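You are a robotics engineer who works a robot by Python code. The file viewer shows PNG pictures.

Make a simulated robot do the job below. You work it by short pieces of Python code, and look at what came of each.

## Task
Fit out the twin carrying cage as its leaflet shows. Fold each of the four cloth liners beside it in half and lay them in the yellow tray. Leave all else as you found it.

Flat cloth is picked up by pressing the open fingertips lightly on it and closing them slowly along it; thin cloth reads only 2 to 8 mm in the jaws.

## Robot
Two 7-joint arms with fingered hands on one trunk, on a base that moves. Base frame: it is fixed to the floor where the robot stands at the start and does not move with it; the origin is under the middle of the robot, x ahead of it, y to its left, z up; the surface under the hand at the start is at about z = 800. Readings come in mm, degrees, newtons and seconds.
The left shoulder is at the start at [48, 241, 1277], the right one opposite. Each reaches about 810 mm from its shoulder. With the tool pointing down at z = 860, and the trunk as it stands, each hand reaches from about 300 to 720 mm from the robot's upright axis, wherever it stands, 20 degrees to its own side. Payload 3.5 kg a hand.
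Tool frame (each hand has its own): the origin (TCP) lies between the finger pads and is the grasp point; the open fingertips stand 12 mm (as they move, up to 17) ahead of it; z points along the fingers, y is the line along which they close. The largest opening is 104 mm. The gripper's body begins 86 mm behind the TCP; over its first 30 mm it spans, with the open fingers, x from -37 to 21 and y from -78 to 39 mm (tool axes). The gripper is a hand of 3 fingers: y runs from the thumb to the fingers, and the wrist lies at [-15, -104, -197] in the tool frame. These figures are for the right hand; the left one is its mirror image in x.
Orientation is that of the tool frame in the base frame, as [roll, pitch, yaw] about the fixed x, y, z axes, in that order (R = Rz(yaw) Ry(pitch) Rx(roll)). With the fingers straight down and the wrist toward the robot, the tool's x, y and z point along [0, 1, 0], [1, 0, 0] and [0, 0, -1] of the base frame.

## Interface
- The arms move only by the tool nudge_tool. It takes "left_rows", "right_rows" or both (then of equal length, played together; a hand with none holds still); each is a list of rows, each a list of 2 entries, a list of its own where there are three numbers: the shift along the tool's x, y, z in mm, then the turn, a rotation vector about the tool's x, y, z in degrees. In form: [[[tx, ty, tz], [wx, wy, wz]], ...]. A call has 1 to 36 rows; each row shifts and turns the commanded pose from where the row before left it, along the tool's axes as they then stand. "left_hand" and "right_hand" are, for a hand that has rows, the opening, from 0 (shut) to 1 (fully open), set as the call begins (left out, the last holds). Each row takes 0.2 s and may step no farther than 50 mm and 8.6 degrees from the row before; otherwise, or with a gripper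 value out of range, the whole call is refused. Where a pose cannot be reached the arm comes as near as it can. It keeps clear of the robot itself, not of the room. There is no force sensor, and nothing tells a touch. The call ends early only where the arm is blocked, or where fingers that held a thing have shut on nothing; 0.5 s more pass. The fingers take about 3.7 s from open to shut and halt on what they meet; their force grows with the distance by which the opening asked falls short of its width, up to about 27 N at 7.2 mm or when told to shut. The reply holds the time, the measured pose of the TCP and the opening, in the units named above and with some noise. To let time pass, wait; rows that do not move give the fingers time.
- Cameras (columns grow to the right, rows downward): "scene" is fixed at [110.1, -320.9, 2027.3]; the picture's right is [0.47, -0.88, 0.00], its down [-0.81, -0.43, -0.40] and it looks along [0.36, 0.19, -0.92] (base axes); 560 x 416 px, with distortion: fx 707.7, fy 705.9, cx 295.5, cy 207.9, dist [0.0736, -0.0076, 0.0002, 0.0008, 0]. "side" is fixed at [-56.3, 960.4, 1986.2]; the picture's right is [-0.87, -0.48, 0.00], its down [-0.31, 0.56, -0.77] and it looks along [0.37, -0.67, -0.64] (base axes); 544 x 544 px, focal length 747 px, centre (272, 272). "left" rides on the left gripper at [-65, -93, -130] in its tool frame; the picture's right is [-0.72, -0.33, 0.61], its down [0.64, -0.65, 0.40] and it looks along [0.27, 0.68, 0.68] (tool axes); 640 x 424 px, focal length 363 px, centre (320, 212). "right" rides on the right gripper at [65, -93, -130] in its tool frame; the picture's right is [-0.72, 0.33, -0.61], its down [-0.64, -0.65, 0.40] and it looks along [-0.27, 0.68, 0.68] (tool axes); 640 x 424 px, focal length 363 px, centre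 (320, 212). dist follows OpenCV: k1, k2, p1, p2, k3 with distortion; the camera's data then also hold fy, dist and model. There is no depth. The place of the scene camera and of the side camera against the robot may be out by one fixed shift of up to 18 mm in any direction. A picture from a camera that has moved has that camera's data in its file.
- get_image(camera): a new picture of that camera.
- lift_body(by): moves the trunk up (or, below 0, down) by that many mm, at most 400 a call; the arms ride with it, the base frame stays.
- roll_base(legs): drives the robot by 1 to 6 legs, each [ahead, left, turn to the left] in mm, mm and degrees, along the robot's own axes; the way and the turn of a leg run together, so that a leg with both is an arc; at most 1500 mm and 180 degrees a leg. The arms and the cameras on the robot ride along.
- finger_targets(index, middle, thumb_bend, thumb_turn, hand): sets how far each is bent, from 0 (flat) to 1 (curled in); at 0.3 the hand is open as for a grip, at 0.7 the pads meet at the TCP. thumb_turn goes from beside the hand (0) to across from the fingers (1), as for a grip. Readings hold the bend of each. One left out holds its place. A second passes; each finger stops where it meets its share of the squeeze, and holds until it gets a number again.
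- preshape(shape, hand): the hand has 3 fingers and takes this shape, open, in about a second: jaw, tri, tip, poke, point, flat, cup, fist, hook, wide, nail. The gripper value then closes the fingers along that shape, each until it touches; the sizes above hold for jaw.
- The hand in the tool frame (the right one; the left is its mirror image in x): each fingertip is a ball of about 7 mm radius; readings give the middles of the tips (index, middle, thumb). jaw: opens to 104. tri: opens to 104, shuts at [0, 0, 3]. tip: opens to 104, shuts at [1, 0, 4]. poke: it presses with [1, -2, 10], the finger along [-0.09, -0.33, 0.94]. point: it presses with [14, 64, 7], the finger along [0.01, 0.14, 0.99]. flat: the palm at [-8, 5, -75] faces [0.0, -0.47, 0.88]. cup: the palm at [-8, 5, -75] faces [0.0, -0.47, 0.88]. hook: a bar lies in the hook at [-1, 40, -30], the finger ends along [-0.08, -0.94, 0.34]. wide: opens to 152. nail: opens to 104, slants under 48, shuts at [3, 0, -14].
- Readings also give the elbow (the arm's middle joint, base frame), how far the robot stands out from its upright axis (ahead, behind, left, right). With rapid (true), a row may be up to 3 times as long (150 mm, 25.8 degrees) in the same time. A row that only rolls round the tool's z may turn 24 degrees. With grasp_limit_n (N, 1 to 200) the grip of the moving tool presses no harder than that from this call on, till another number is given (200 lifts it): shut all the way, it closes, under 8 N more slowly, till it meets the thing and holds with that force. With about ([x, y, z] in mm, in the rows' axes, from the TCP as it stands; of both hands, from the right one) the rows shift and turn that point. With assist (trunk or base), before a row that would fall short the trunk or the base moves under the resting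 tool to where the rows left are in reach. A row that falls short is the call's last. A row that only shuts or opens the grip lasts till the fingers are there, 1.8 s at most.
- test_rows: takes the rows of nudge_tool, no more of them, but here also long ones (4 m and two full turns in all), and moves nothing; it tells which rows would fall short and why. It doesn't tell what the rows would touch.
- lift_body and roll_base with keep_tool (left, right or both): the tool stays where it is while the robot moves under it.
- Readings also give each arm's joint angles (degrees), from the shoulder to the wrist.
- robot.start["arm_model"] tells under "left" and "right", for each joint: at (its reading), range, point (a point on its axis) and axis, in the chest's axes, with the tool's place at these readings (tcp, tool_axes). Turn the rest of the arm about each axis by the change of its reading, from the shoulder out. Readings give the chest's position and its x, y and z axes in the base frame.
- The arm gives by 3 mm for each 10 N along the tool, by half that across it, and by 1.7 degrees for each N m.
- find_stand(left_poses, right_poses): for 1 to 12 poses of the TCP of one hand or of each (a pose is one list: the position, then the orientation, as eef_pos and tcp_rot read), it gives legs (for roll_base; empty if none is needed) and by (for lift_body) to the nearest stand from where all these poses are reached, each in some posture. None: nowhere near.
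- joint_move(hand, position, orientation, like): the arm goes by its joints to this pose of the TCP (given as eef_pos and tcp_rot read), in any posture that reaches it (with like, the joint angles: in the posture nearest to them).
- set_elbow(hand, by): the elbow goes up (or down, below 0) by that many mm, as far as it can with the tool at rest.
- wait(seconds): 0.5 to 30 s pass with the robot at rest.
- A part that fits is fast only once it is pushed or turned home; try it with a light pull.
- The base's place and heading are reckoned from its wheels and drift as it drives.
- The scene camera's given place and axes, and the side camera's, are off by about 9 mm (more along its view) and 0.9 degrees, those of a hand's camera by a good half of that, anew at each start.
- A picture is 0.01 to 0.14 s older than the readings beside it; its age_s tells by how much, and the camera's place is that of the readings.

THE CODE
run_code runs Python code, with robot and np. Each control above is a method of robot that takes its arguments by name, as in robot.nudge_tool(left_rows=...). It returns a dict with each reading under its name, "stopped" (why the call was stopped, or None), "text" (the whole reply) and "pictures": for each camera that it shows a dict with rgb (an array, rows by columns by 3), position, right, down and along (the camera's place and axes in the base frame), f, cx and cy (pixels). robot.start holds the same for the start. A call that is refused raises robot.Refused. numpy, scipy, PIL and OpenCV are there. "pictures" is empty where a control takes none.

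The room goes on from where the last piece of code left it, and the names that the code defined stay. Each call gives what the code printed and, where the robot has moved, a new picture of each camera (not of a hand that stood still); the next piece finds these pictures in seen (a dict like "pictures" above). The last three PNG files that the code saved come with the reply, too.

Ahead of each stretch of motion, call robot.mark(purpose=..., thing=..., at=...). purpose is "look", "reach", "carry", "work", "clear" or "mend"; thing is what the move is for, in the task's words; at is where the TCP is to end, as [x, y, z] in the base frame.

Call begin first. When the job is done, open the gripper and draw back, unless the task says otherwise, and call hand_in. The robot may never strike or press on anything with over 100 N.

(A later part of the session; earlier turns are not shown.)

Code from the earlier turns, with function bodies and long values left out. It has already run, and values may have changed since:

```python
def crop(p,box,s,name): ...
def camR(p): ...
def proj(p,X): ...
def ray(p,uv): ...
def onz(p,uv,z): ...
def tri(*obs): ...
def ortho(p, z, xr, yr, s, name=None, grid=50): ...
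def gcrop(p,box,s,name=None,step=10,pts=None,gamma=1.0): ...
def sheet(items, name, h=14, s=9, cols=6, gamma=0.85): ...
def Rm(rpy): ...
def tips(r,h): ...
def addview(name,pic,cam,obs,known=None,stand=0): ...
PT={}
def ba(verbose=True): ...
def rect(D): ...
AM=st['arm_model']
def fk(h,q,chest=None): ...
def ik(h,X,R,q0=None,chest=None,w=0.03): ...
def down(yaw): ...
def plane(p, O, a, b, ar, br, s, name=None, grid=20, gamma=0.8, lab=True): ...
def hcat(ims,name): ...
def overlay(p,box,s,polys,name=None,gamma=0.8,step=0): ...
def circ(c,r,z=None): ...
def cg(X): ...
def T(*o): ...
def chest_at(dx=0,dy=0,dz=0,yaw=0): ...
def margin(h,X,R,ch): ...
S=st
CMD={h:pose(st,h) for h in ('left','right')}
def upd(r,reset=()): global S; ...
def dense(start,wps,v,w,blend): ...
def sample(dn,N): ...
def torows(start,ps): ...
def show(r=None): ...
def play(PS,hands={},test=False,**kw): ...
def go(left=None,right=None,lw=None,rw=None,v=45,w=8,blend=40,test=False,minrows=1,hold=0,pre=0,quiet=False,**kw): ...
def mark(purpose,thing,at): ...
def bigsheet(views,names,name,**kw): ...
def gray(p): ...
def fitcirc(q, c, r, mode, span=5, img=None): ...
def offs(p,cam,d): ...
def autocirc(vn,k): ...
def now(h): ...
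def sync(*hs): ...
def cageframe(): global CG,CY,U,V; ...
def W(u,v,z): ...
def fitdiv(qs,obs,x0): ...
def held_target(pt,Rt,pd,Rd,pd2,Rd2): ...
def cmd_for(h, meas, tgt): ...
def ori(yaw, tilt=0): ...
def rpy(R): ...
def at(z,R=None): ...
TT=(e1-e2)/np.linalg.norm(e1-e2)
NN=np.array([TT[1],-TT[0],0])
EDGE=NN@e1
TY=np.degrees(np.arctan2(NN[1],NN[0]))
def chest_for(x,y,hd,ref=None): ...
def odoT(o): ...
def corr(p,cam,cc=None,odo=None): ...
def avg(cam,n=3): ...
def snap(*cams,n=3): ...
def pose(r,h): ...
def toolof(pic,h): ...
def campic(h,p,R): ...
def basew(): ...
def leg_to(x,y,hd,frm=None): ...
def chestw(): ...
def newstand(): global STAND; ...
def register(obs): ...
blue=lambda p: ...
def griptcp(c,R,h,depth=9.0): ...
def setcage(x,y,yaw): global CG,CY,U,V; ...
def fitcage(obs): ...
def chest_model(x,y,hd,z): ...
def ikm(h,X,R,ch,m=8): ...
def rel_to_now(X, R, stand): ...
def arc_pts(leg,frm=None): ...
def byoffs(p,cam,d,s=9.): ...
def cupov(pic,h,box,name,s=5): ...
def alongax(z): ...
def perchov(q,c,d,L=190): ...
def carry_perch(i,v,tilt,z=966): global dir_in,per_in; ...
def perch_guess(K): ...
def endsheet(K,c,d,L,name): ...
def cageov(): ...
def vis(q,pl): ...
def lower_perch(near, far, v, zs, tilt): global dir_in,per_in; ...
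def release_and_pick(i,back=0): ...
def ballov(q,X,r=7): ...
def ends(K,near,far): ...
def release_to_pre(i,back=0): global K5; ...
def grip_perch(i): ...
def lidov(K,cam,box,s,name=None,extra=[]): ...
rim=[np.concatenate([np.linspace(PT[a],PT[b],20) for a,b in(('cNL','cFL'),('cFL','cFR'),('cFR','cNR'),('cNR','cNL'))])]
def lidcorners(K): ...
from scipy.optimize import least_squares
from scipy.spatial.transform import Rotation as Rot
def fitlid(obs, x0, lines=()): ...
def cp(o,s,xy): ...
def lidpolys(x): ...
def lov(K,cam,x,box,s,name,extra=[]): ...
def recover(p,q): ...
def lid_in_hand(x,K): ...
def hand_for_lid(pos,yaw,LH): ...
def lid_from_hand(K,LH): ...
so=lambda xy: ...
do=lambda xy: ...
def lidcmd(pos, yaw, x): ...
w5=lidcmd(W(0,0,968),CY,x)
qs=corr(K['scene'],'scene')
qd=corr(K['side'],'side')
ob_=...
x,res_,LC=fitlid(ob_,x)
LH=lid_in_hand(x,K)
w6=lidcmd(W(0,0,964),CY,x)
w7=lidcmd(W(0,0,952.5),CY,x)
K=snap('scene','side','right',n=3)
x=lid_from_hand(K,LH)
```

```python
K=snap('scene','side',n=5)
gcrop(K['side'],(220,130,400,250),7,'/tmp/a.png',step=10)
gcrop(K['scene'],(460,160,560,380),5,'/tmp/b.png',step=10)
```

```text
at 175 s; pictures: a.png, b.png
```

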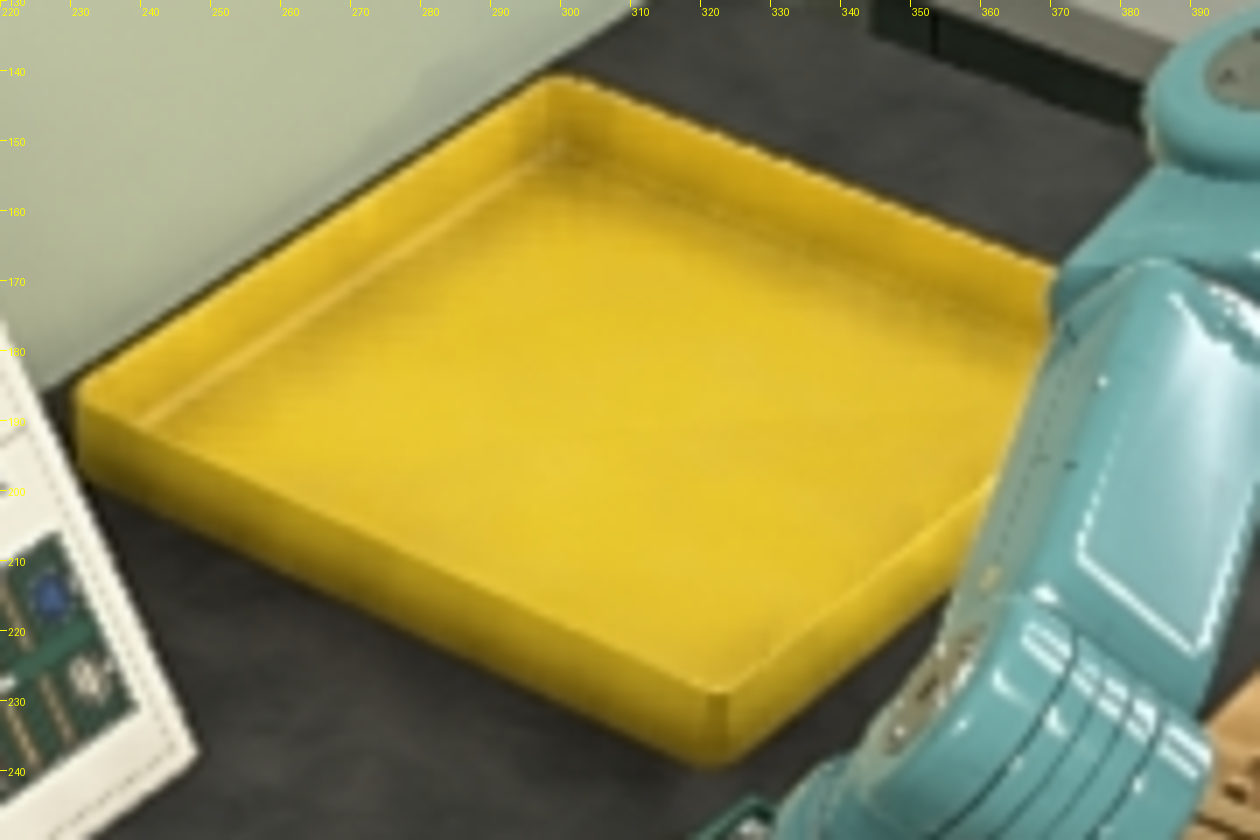

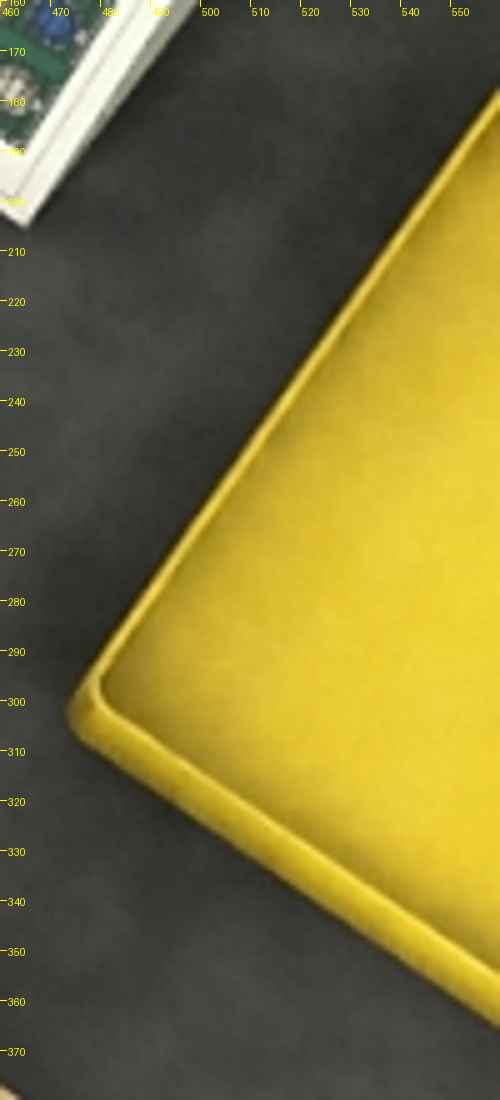

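```python
qs=corr(K['scene'],'scene'); qd=corr(K['side'],'side')
def NT(X): X=np.asarray(X,float); return np.array([X[...,0]*NN[0]+X[...,1]*NN[1]-EDGE,X[...,0]*TT[0]+X[...,1]*TT[1],X[...,2]]).T
def XN(n,t,z): return np.array([(n+EDGE)*NN[0]+t*TT[0],(n+EDGE)*NN[1]+t*TT[1],z])
sd=lambda xy:cp((220,130),7,xy); sc_=lambda xy:cp((460,160),5,xy)
# rim top (centre line) points
LN=[(qs,'L',sc_((495,98)),1),(qs,'L',sc_((300,377)),1),(qs,'L',sc_((110,655)),1),(qs,'N',sc_((130,728)),1),(qs,'N',sc_((490,972)),1),
    (qd,'L',sd((150,432)),1),(qd,'L',sd((650,667)),1),(qd,'N',sd((770,660)),1),(qd,'N',sd((980,490)),1),(qd,'F',sd((120,357)),1),(qd,'F',sd((500,103)),1),(qd,'R',sd((620,92)),1),(qd,'R',sd((1030,262)),1),
    (qd,'L',sd((150,520)),0),(qd,'L',sd((650,750)),0),(qd,'N',sd((790,722)),0),(qs,'N',sc_((130,775)),0),(qs,'N',sc_((490,1018)),0)]
def traycorners(v,top=1):
    c=np.array([v[0],v[1],803+v[5]*top+3*(1-top)]); a=np.radians(v[2]); u=np.array([np.cos(a),np.sin(a),0]); w=np.array([-np.sin(a),np.cos(a),0])
    return {k:c+i*u*v[3]/2+j*w*v[4]/2 for k,(i,j) in dict(FL=(1,1),FR=(1,-1),NR=(-1,-1),NL=(-1,1)).items()}
ED=dict(L=('NL','FL'),R=('NR','FR'),N=('NL','NR'),F=('FL','FR'))
def _f(v):
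    r_=[]
    for q_,e_,uv_,top in LN:
        c_=traycorners(v,top); A_,B_=c_[ED[e_][0]],c_[ED[e_][1]]; d_=ray(q_,uv_); n_=np.cross(d_,B_-A_); n_/=np.linalg.norm(n_); r_.append(n_@(A_-q_['position'])*(1 if top else .5))
    return r_
s_=least_squares(_f,[710,-640,-10,320,380,40]); TRAY=s_.x; print(TRAY.round(1),np.round(s_.fun,1))
TC=traycorners(TRAY)
for k_,v_ in TC.items(): print(k_,v_.round(1),NT(v_).round(1))
for k_ in PT:
    if k_[:2] in('cr','pk','gr','bl','lf'): print(k_,PT[k_].round(1),NT(PT[k_]).round(1))
hcat([plane(qs,XN(0,0,806.8),-TT,-NN,(-850,-150),(-650,20),1.2,None,grid=50),plane(qd,XN(0,0,806.8),-TT,-NN,(-850,-150),(-650,20),1.2,None,grid=50)],'/tmp/a.png')
```

```text
[ 700.7 -625.5  -10.   320.7  320.1   37.6] [-0.  -0.2 -1.1  0.5  0.6 -0.9  1.  -0.6 -0.1 -0.6  0.6 -1.6  1.6  2.4  1.6 -1.2 -0.2  0.2]
FL [ 886.3 -495.6  840.6] [ 693.4 -332.4  840.6]
FR [ 831.  -810.9  840.6] [ 694.2 -652.5  840.6]
NR [ 515.  -755.4  840.6] [ 373.5 -653.3  840.6]
NL [ 570.4 -440.1  840.6] [ 372.7 -333.2  840.6]
blNL [717.9 678.1 806.5] [321.7 793.5 806.5]
blNR [667.3 427.7 806.4] [315.9 538.1 806.4]
crFL [637.1 386.1 806.8] [293.4 491.9 806.8]
crFR [589.7 139.5 806.6] [290.  240.8 806.6]
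crNR [330.6 191.3 806.4] [ 25.8 246.4 806.4]
grFL [695.1 682.5 806.5] [298.5 793.8 806.5]
grFR [639.8 425.4 806.4] [289.2 531.1 806.4]
lfBL [819.2  56.5 803. ] [530.5 199.3 803. ]
lfBR [ 744.9 -359.3  804.3] [ 530.3 -223.1  804.3]
lfTR [ 892.6 -385.4 1067.2] [ 680.3 -222.8 1067.2]
pkFL [923.2 335.8 806.4] [583.9 492.5 806.4]
pkFR [875.6  88.4 806.6] [580.4 240.6 806.6]
pkNL [664.4 389.2 806.5] [319.7 499.8 806.5]
pkNR [616.5 142.  806.6] [315.9 247.9 806.6]
at 175 s; pictures: a.png
```

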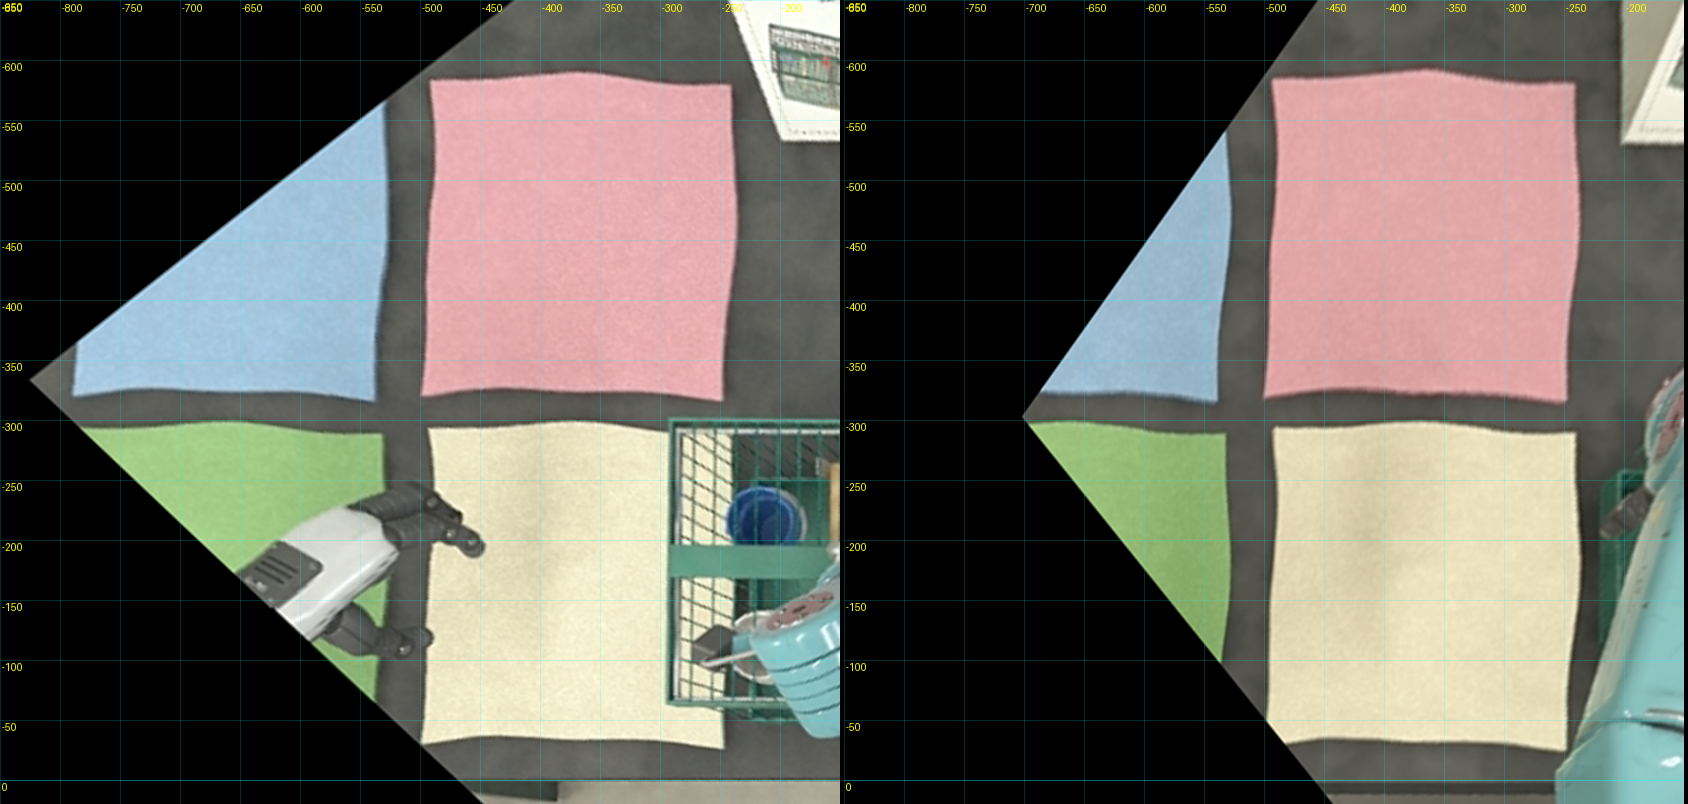

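```python
def chest_model(x,y,hd,z):
    cx=np.interp(z,[1000,1263,1278.4,1368.5],[80,30.1,26.6,11.4]); pt=np.interp(z,[1000,1263,1278.4,1368.5],[11.9,4.8,4.4,1.96])
    Rz=Rot.from_euler('z',hd,degrees=True).as_matrix(); Ry=Rot.from_euler('y',pt,degrees=True).as_matrix()
    return {'chest position':Rz@np.array([cx,0,z])+[x,y,0],'chest axes':(Rz@Ry).T}
print(fk('right',S['right_joint angles'])[2].round(0))
for cz in (1263,1200,1150,1100):
    ch_=chest_model(0,0,0,cz)
    for d_,z_,tl_ in ((855,945,30),(855,945,45),(835,945,35),(815,945,35),(735,845,20),(735,845,30),(600,845,20),(644,817,2),(400,817,2),(450,817,2),(450,1000,30),(620,1000,30)):
        q_,e_=ikm('right',np.array([d_,-96,z_]),ori(90,tl_),ch_,m=5)
        pts_=fk('right',q_,ch_)[2]
        print(cz,(d_,z_,tl_),'err %.0f'%e_,q_.round(0),'elbow',pts_[3].round(0),'sw %.0f'%np.linalg.norm(pts_[5]-pts_[1]))
for n_ in (600,630,660):
    Lp_=np.r_[XN(n_,-493+96,945),rpy(ori(90+TY,35))]; Rp_=np.r_[XN(n_,-493-96,945),rpy(ori(90+TY,35))]
    r_=robot.find_stand(left_poses=[list(map(float,Lp_))],right_poses=[list(map(float,Rp_))]); print(n_,r_['text'])
```

```text
[[  42. -260. 1262.]
 [  43. -327. 1262.]
 [ 131. -332. 1240.]
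 [ 336. -317. 1186.]
 [ 345. -224. 1178.]
 [ 306.  -39. 1177.]
 [ 338.  -47. 1132.]]
1263 (855, 945, 30) err 74 [ 71.  -7. -36.  11. -36. -12.  72.] elbow [ 331. -185. 1163.] sw 583
1263 (855, 945, 45) err 72 [ 68.  -7. -41.  11. -84. -14. 123.] elbow [ 325. -185. 1148.] sw 583
1263 (835, 945, 35) err 54 [ 70.  -8. -37.  11. -53. -12.  89.] elbow [ 328. -183. 1156.] sw 583
1263 (815, 945, 35) err 36 [ 70.  -8. -43.  11. -48. -14.  90.] elbow [ 327. -180. 1154.] sw 583
1263 (735, 845, 20) err 14 [ 63.  -8. -47.  11. -17. -18.  63.] elbow [ 312. -176. 1124.] sw 583
1263 (735, 845, 30) err 10 [ 60.  -8. -50.  11. -56. -17. 103.] elbow [ 304. -176. 1109.] sw 583
1263 (600, 845, 20) err 0 [ 29.   7. -36.  79. -18. -50.  47.] elbow [ 197. -259.  997.] sw 485
1263 (644, 817, 2) err 0 [ 56.   5. -58.  44.  17. -48.  46.] elbow [ 295. -240. 1084.] sw 559
1263 (400, 817, 2) err 0 [ 10.  18. -44. 113. -12. -77.  48.] elbow [  99. -313.  971.] sw 370
1263 (450, 817, 2) err 0 [ 17.  15. -42. 104.  -8. -74.  45.] elbow [ 135. -300.  977.] sw 404
1263 (450, 1000, 30) err 0 [ 20.  21. -48. 133. -27. -83.  49.] elbow [ 142. -327.  986.] sw 286
1263 (620, 1000, 30) err 0 [ 36.   9. -35.  97. -15. -64.  41.] elbow [ 226. -272. 1017.] sw 427
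1200 (855, 945, 30) err 46 [ 78.  -8. -32.  11. -22. -16.  53.] elbow [ 350. -181. 1126.] sw 583
1200 (855, 945, 45) err 40 [ 74.  -8. -37.  11. -75. -14. 110.] elbow [ 345. -181. 1107.] sw 583
1200 (835, 945, 35) err 24 [ 77.  -8. -39.  11. -31. -15.  69.] elbow [ 348. -178. 1119.] sw 583
1200 (815, 945, 35) err 6 [ 77.  -9. -47.  11. -23. -18.  70.] elbow [ 347. -175. 1119.] sw 583
1200 (735, 845, 20) err 0 [ 59.  -1. -39.  42.  -6. -39.  43.] elbow [ 313. -218. 1030.] sw 562
1200 (735, 845, 30) err 0 [ 50.  -2. -30.  48. -26. -31.  50.] elbow [ 288. -214.  998.] sw 553
1200 (600, 845, 20) err 0 [ 34.  12. -40.  92. -12. -63.  46.] elbow [ 221. -284.  944.] sw 444
1200 (644, 817, 2) err 0 [ 50.   3. -36.  64.   6. -65.  33.] elbow [ 286. -241.  994.] sw 523
1200 (400, 817, 2) err 0 [ 11.  14. -39. 125. -12. -89.  40.] elbow [ 106. -294.  903.] sw 321
1200 (450, 817, 2) err 0 [ 18.  12. -37. 116.  -8. -87.  38.] elbow [ 145. -286.  910.] sw 358
1200 (450, 1000, 30) err 6 [ 31.  17. -49. 139. -22. -99.  44.] elbow [ 202. -308.  938.] sw 258
1200 (620, 1000, 30) err 0 [ 42.   8. -33. 105. -11. -74.  36.] elbow [ 255. -267.  966.] sw 399
1150 (855, 945, 30) err 28 [ 85.  -8. -43.  11.  -2. -20.  46.] elbow [ 364. -179. 1099.] sw 583
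1150 (855, 945, 45) err 17 [ 80.  -9. -40.  11. -57. -15.  95.] elbow [ 359. -177. 1077.] sw 583
1150 (835, 945, 35) err 5 [ 84.  -8. -56.  11.  -3. -20.  59.] elbow [ 362. -175. 1094.] sw 583
1150 (815, 945, 35) err 0 [ 72.  -4. -32.  36. -14. -33.  43.] elbow [ 352. -203. 1040.] sw 569
1150 (735, 845, 20) err 0 [ 57.   0. -32.  57.  -5. -51.  35.] elbow [ 316. -226.  969.] sw 537
1150 (735, 845, 30) err 0 [ 50.  -0. -29.  63. -18. -42.  40.] elbow [ 292. -226.  940.] sw 525
1150 (600, 845, 20) err 0 [ 41.  16. -44. 101.  -6. -73.  48.] elbow [ 250. -305.  911.] sw 415
1150 (644, 817, 2) err 0 [ 53.   7. -38.  74.  10. -75.  35.] elbow [ 302. -258.  952.] sw 498
1150 (400, 817, 2) err 0 [  17.   13.  -41.  132.  -10. -101.   40.] elbow [ 141. -292.  857.] sw 288
1150 (450, 817, 2) err 0 [ 24.  12. -38. 123.  -5. -98.  38.] elbow [ 175. -287.  866.] sw 327
1150 (450, 1000, 30) err 20 [ 100.   28.  -97.  139.   26. -110.  104.] elbow [ 351. -356. 1156.] sw 258
1150 (620, 1000, 30) err 0 [ 48.   7. -32. 109.  -8. -83.  33.] elbow [ 285. -263.  934.] sw 383
1100 (855, 945, 30) err 15 [ 91.  -9. -43.  11.   7. -26.  38.] elbow [ 376. -176. 1076.] sw 583
1100 (855, 945, 45) err 0 [ 84.  -7. -42.  17. -31. -20.  72.] elbow [ 373. -183. 1040.] sw 582
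1100 (835, 945, 35) err 0 [ 81.  -4. -34.  33.  -7. -35.  40.] elbow [ 372. -201. 1024.] sw 573
1100 (815, 945, 35) err 0 [ 74.  -2. -31.  48.  -8. -43.  36.] elbow [ 363. -214.  989.] sw 553
1100 (735, 845, 20) err 0 [ 59.   2. -31.  67.  -2. -60.  33.] elbow [ 329. -235.  923.] sw 516
1100 (735, 845, 30) err 0 [ 52.   2. -30.  73. -13. -52.  36.] elbow [ 305. -236.  894.] sw 501
1100 (600, 845, 20) err 0 [ 44.  14. -40. 107.  -4. -82.  42.] elbow [ 268. -295.  865.] sw 390
1100 (644, 817, 2) err 0 [ 56.   6. -35.  81.  10. -84.  33.] elbow [ 317. -258.  908.] sw 478
1100 (400, 817, 2) err 0 [  56.   31.  -70.  139.   19. -110.   79.] elbow [ 284. -375.  917.] sw 260
1100 (450, 817, 2) err 0 [  37.   18.  -45.  129.    5. -109.   49.] elbow [ 236. -315.  848.] sw 301
1100 (450, 1000, 30) err 24 [ 112.   27.  -92.  139.   42. -110.  104.] elbow [ 355. -354. 1156.] sw 258
1100 (620, 1000, 30) err 0 [ 56.   6. -31. 112.  -5. -91.  31.] elbow [ 318. -258.  909.] sw 374
600 legs: [[75.0, -375.0, 0.0], [0.0, 0.0, -15.0]]
by: -100.0
630 legs: [[75.0, -450.0, 0.0], [0.0, 0.0, -15.0]]
by: -100.0
660 legs: [[75.0, -450.0, 0.0], [0.0, 0.0, -15.0]]
by: -100.0
at 175 s; pictures: scene, side
```

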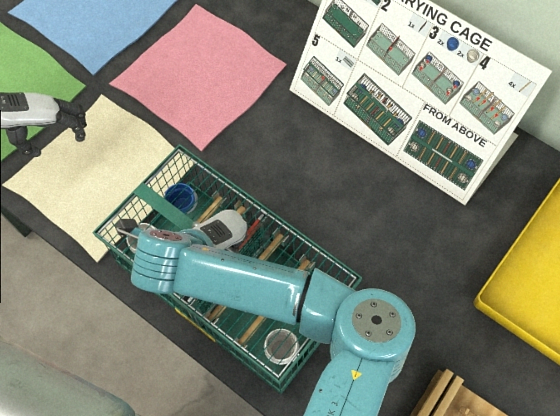

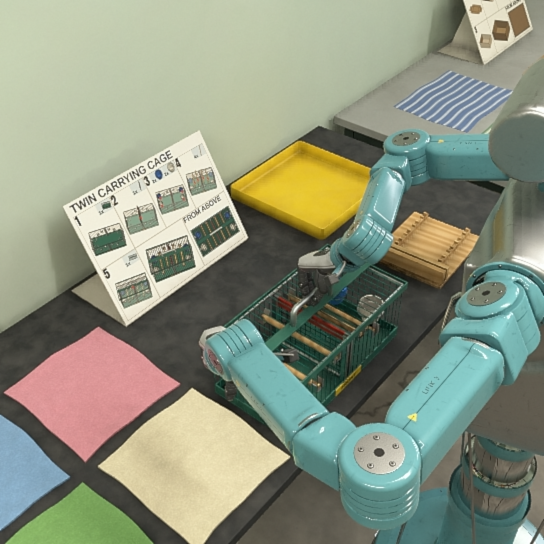

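```python
def HP(n,t,z,tilt=2,yaw=0,roll=0):
    R_=ori(90+TY+yaw,tilt)
    if roll: R_=Rot.from_rotvec(np.radians(roll)*np.r_[NN[:2],0]).as_matrix()@R_
    return XN(n,t,z),R_
def standNT(n,t,hd=0): p_=XN(n,t,0); return (p_[0],p_[1],TY+hd)
def baseNT(): b_=basew(); v_=NT([b_[0],b_[1],0]); return np.array([v_[0],v_[1],b_[2]-TY])
print(baseNT(),TY,NN,TT)
STp=standNT(-200,366)
preL=rel_to_now(*HP(452,461,1000,6,-4),STp); preR=rel_to_now(*HP(450,272,1000,6,4),STp)
print(preL[0],NT(preL[0]),preR[0],NT(preR[0]))
lg=leg_to(*STp); print(lg); print(np.round([NT([a_[0],a_[1],0])[:2] for a_ in arc_pts(lg)[::4]]))
p0,R0=CMD['right']
wr_=[(p0+[0,0,62],R0,25),(preR[0]+[-60,0,45],preR[1]),preR]
wl_=[(preL[0]+[-20,40,40],preL[1]),preL]
go(left=wl_,right=wr_,test=True)
```

```text
[-264.70521889  -86.67313861   10.43451027] -10.103616466871483 [ 0.98449211 -0.17542887  0.        ] [0.17542887 0.98449211 0.        ]
[ 637.60640744   13.19051319 1000.        ] [ 359.30677604  124.8405257  1000.        ] [ 636.69794494 -175.81788529 1000.        ] [ 391.56993104  -61.39612168 1000.        ]
[105.74592054051651, 445.52937076723566, -10.434510268232792]
[[-263.  -64.]
 [-256.   27.]
 [-246.  118.]
 [-232.  209.]
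 [-215.  299.]]
10 rows: every row is in reach
left fingertips at the last pose, as now bent (base frame): [[674.0, 5.0, 999.0], [676.0, 22.0, 998.0], [604.0, 15.0, 993.0]]
right fingertips at the last pose, as now bent (base frame): [[642.0, -172.0, 998.0], [638.0, -188.0, 998.0], [635.0, -178.0, 999.0]]
at 175 s; pictures: scene, side
```

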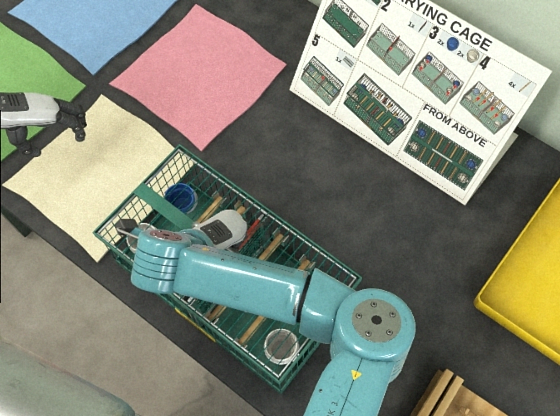

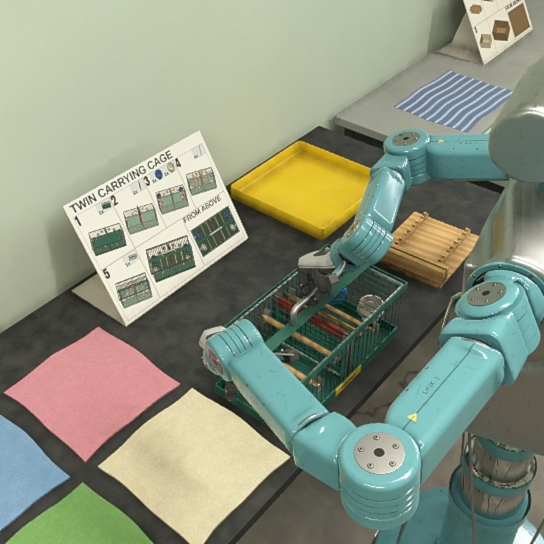

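```python
mark('clear','lid',p0+[0,0,60])
go(right=[(p0+[0,0,-1.2],R0)],rw=56,minrows=1,hold=7)
K=snap('scene','side','right',n=3)
xs_=np.r_[W(0,0,952.5),0,0,CY]
lov(K,'right',xs_,(0,0,640,424),2,'/tmp/b.png')
lov(K,'side',xs_,(200,220,420,400),5,'/tmp/c.png')
```

```text
t 176.2 stopped None base [-11.8, -88.7, 0.5] chest [20.1, -86.4, 1263.7]
  left [ 429.48991959  260.71975407 1040.3       ] [175.1, 0.0, 52.1] w 55.8 err [ 0.2  0.7 -0.2] 0.1 q [ 66.  84. -66. 114.  94. -46. -13.]
  right [410.59629722 -42.02580087 978.7       ] [-179.0, -5.1, 69.3] w 54.4 err [1.1 0.5 0.4] 0.4 q [  81.    4.  -93.  105.   42. -104.  120.]
at 176 s; pictures: scene, right, side, b.png, c.png
```

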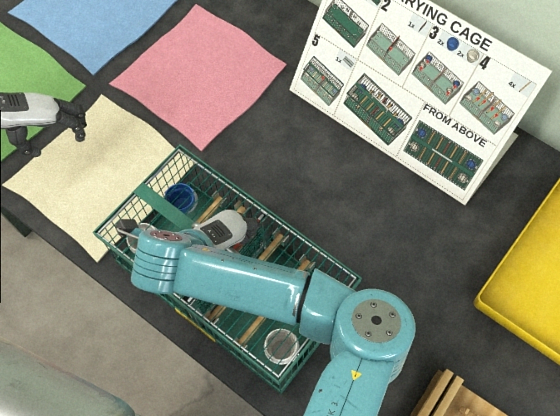

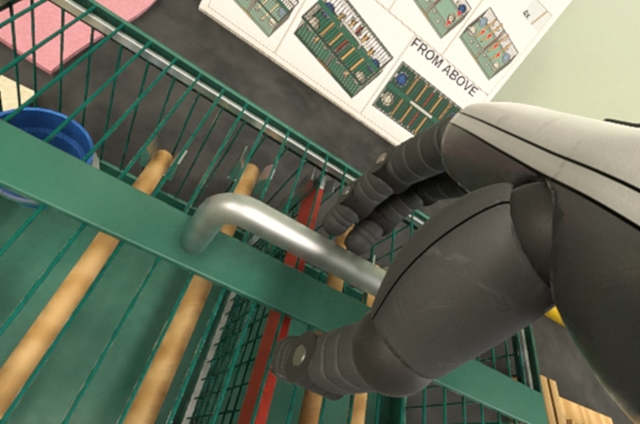

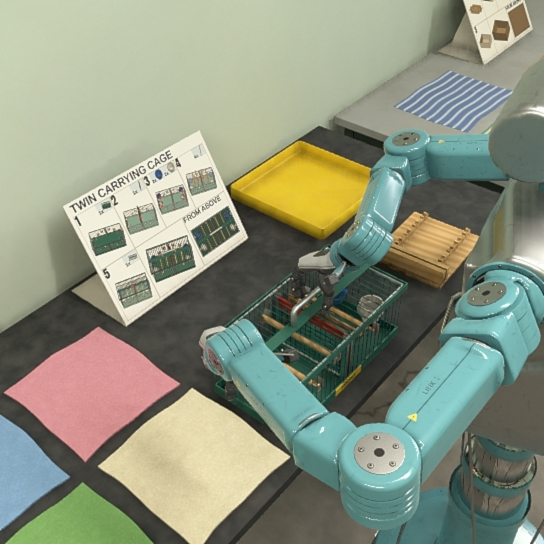

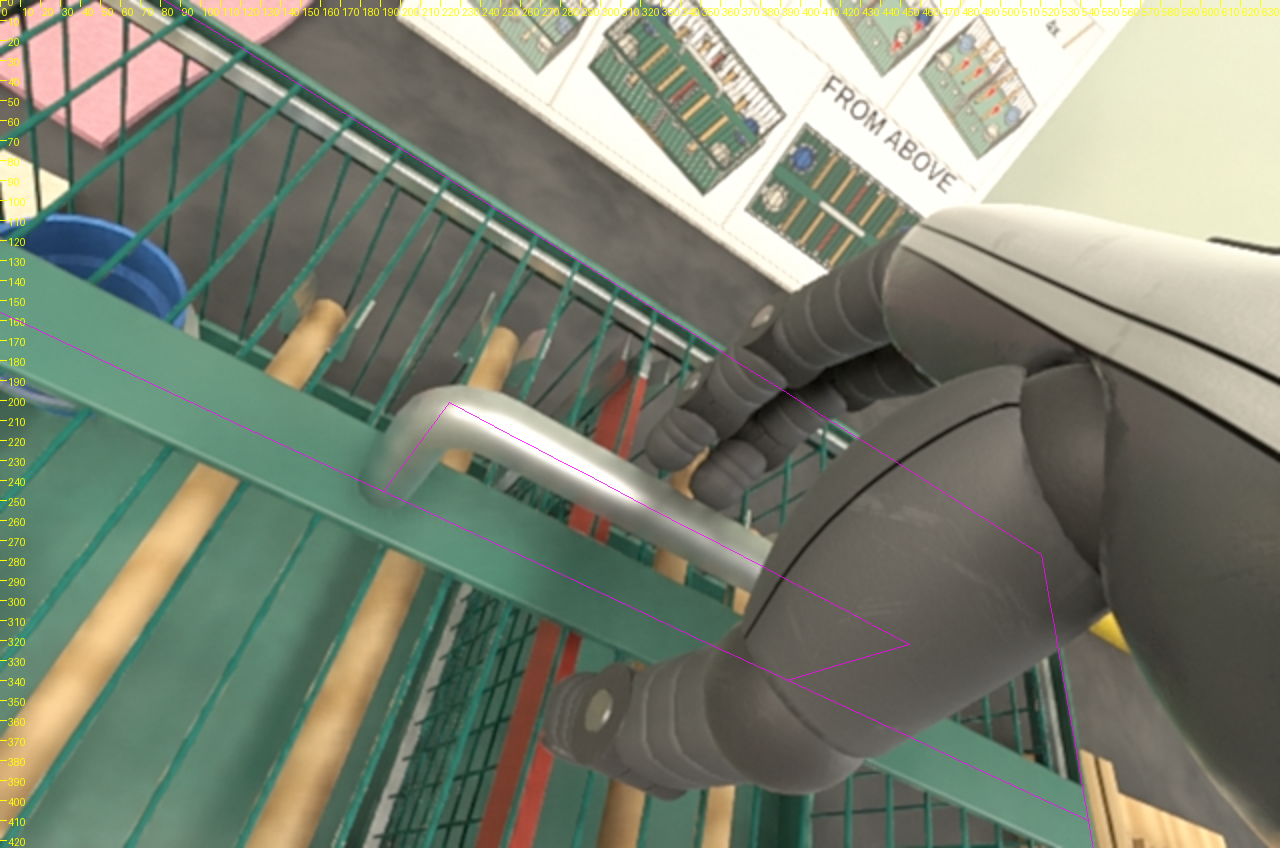

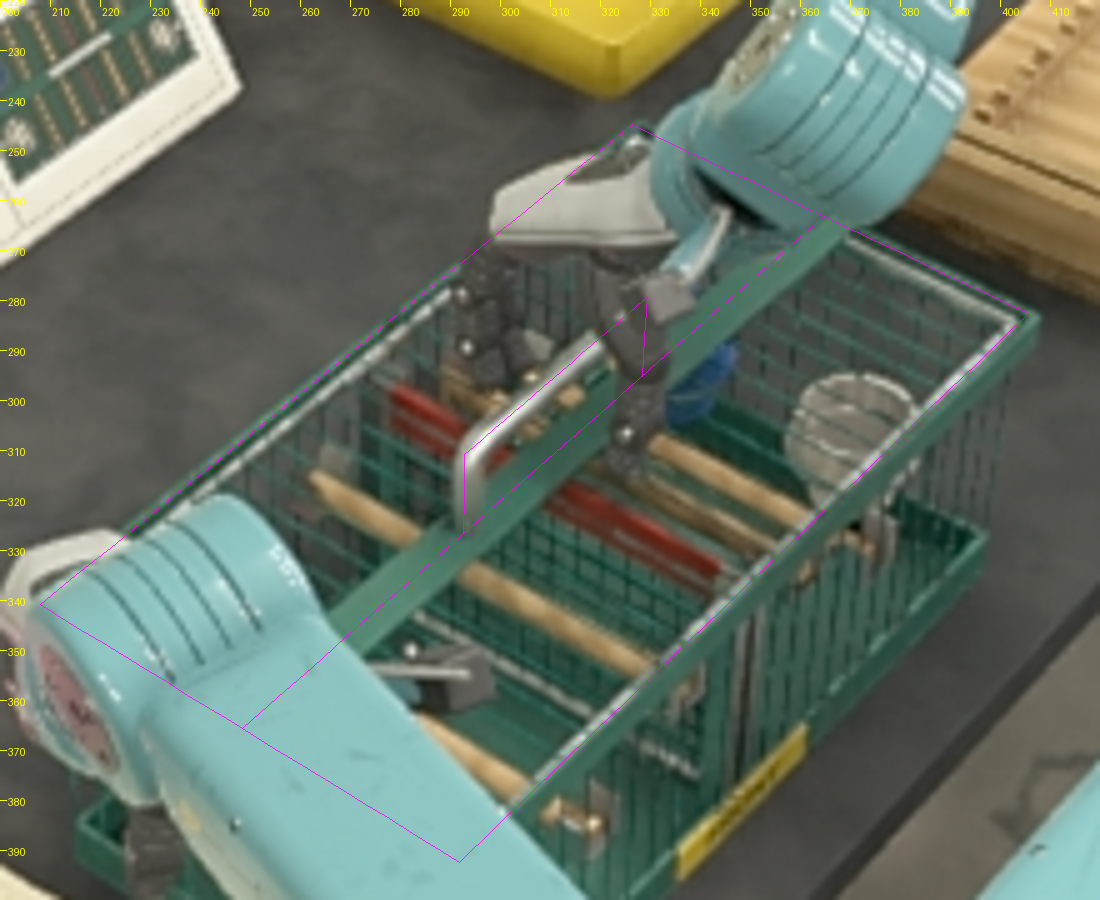

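```python
p0,R0=CMD['right']
wr_=[(p0+[0,0,66],R0,25),(preR[0]+[-60,0,45],preR[1]),preR]
wl_=[(preL[0]+[-20,40,40],preL[1]),preL]
mark('reach','pink liner',XN(450,272,816))
go(left=wl_,right=wr_,blend=[18,40],grasp_limit_n=27)
print(S['left_elbow'],S['right_elbow'],S['stands out'])
K=snap('scene','side','left','right',n=3)
lov(K,'scene',xs_,(80,110,380,400),4,'/tmp/a.png')
gcrop(K['side'],(200,220,420,420),5,'/tmp/c.png')
```

```text
t 178.9 stopped None base [-11.8, -88.7, 0.5] chest [20.0, -86.3, 1263.8]
  left [637.96265517  14.00338145 999.7       ] [174.2, 0.1, 86.4] w 55.8 err [ 0.4  0.8 -0.3] 0.2 q [ 76.  19. -73.  73.  37. -66.  52.]
  right [ 637.20246976 -175.79520158 1000.5       ] [174.1, 0.0, 94.0] w 54.4 err [0.5 0.  0.5] 0.5 q [ 89.  22. -95.  75.  48. -57.  65.]
[316.0, 230.0, 1174.0] [333.0, -408.0, 1230.0] [720.0, 240.0, 390.0, 390.0]
at 179 s; pictures: scene, right, left, side, a.png, c.png
```

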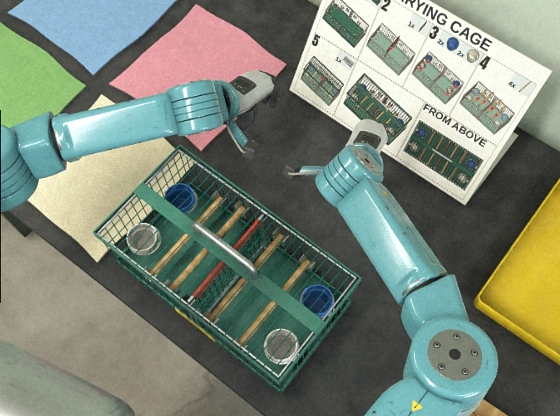

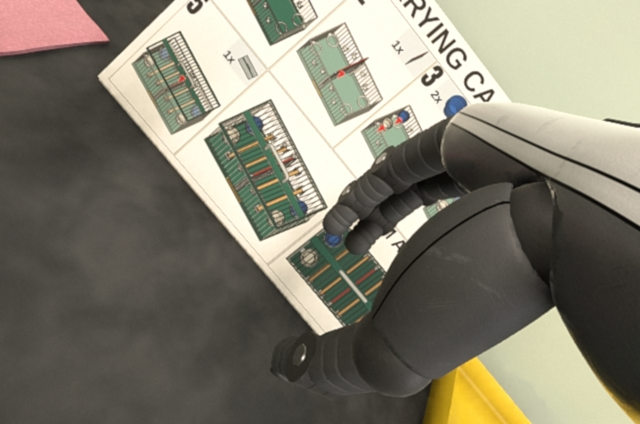

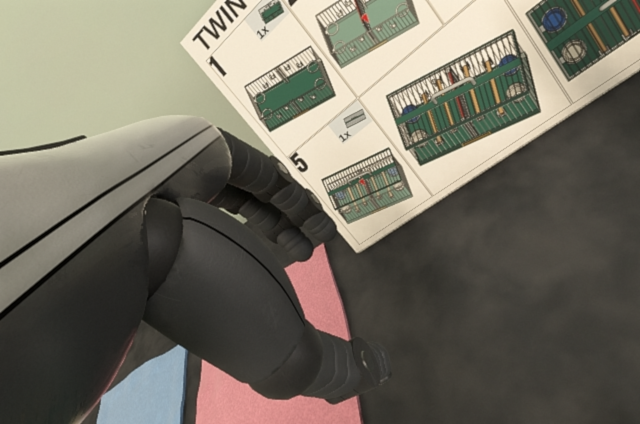

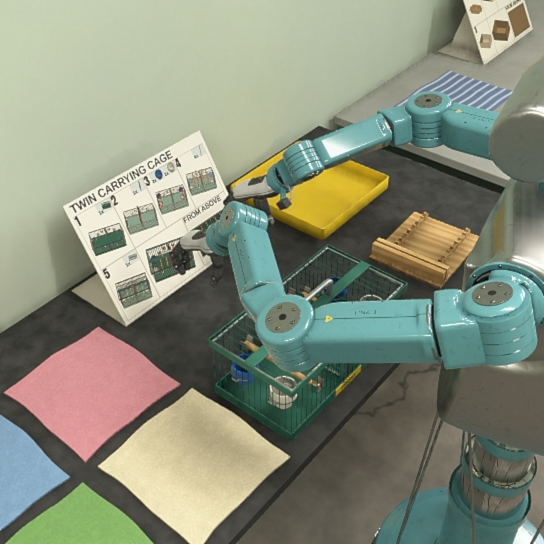

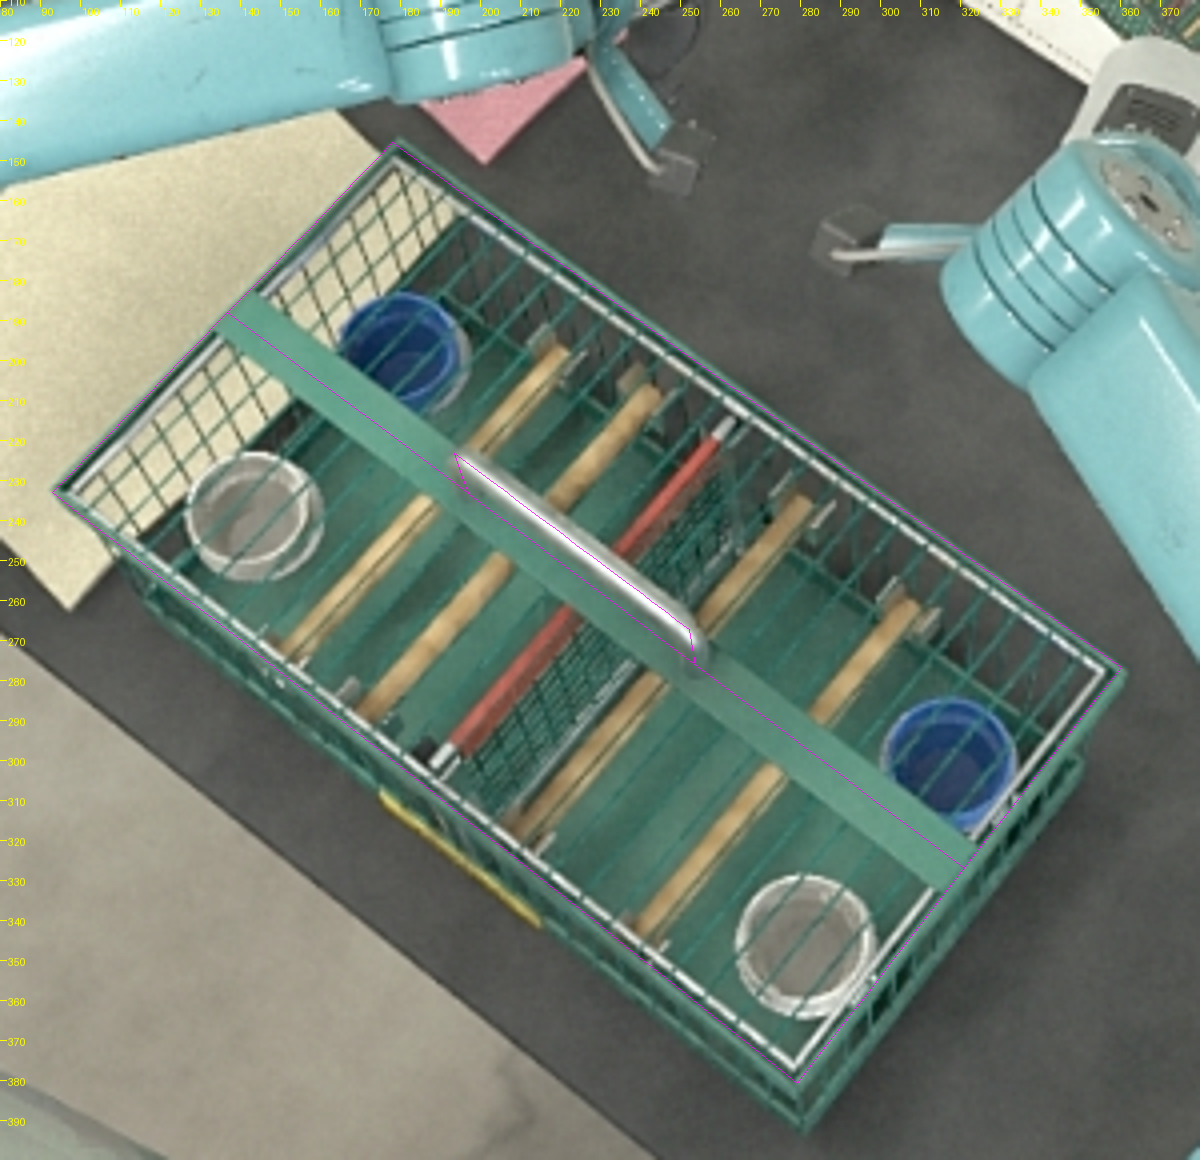

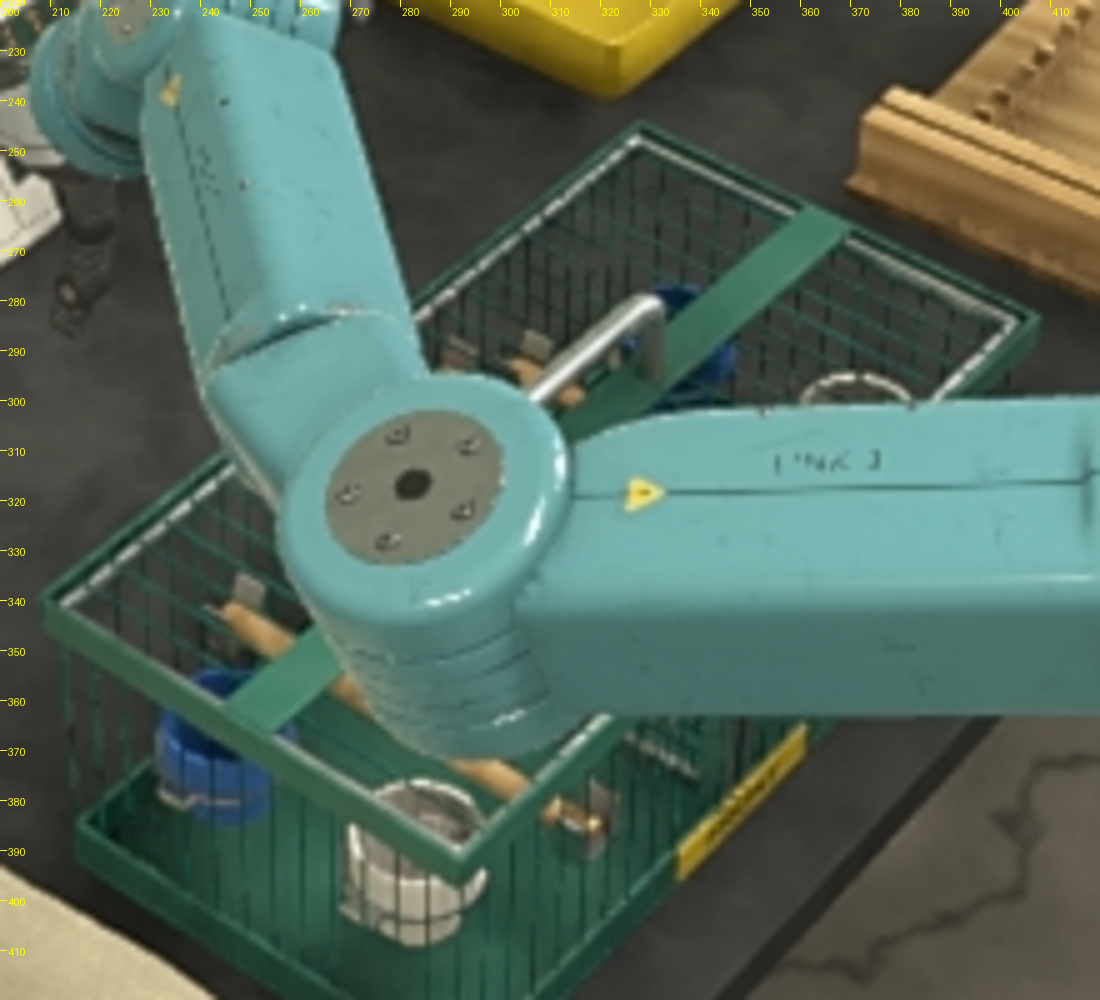

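```python
lg=leg_to(*STp); print(lg)
upd(robot.roll_base(legs=[lg])); newstand(); sync(); show(); print(baseNT())
K=snap('scene','side','left','right',n=3)
def clothpoly(c): return [np.array([PT[c+k] for k in ('NR','FR','FL','NL','NR')])]
def lin(a,b,n=12): return np.array([np.asarray(a)*(1-t)+np.asarray(b)*t for t in np.linspace(0,1,n)])
def ptov(K,cam,box,s,name,extra=[]):
    q=corr(K[cam],cam); pts=[[PT[k]] for k in PT if k[:2] in('cr','pk','gr','bl','lf') and (PT[k]-q['position'])@q['along']>20]
    return overlay(q,box,s,pts+vis(q,extra),name,step=20)
ptov(K,'left',(0,0,640,424),2,'/tmp/a.png'); ptov(K,'right',(0,0,640,424),2,'/tmp/b.png')
```

```text
[105.74592054051651, 445.52937076723566, -10.434510268232792]
t 182.0 stopped None base [129.2, 355.3, -9.5] chest [158.9, 352.0, 1263.8]
  left [785.63009367 341.56897428 999.6       ] [174.2, 0.1, 76.3] w 55.8 err [-0.   0.3 -0.2] 0.1 q [ 76.  19. -73.  73.  37. -66.  52.]
  right [ 751.37831824  154.66925282 1000.3       ] [174.1, 0.0, 83.9] w 54.4 err [-0.2  0.   0.1] 0.1 q [ 89.  22. -95.  75.  48. -57.  65.]
[-202.41938405  374.99500495    0.43451027]
at 182 s; pictures: scene, right, left, side, a.png, b.png
```

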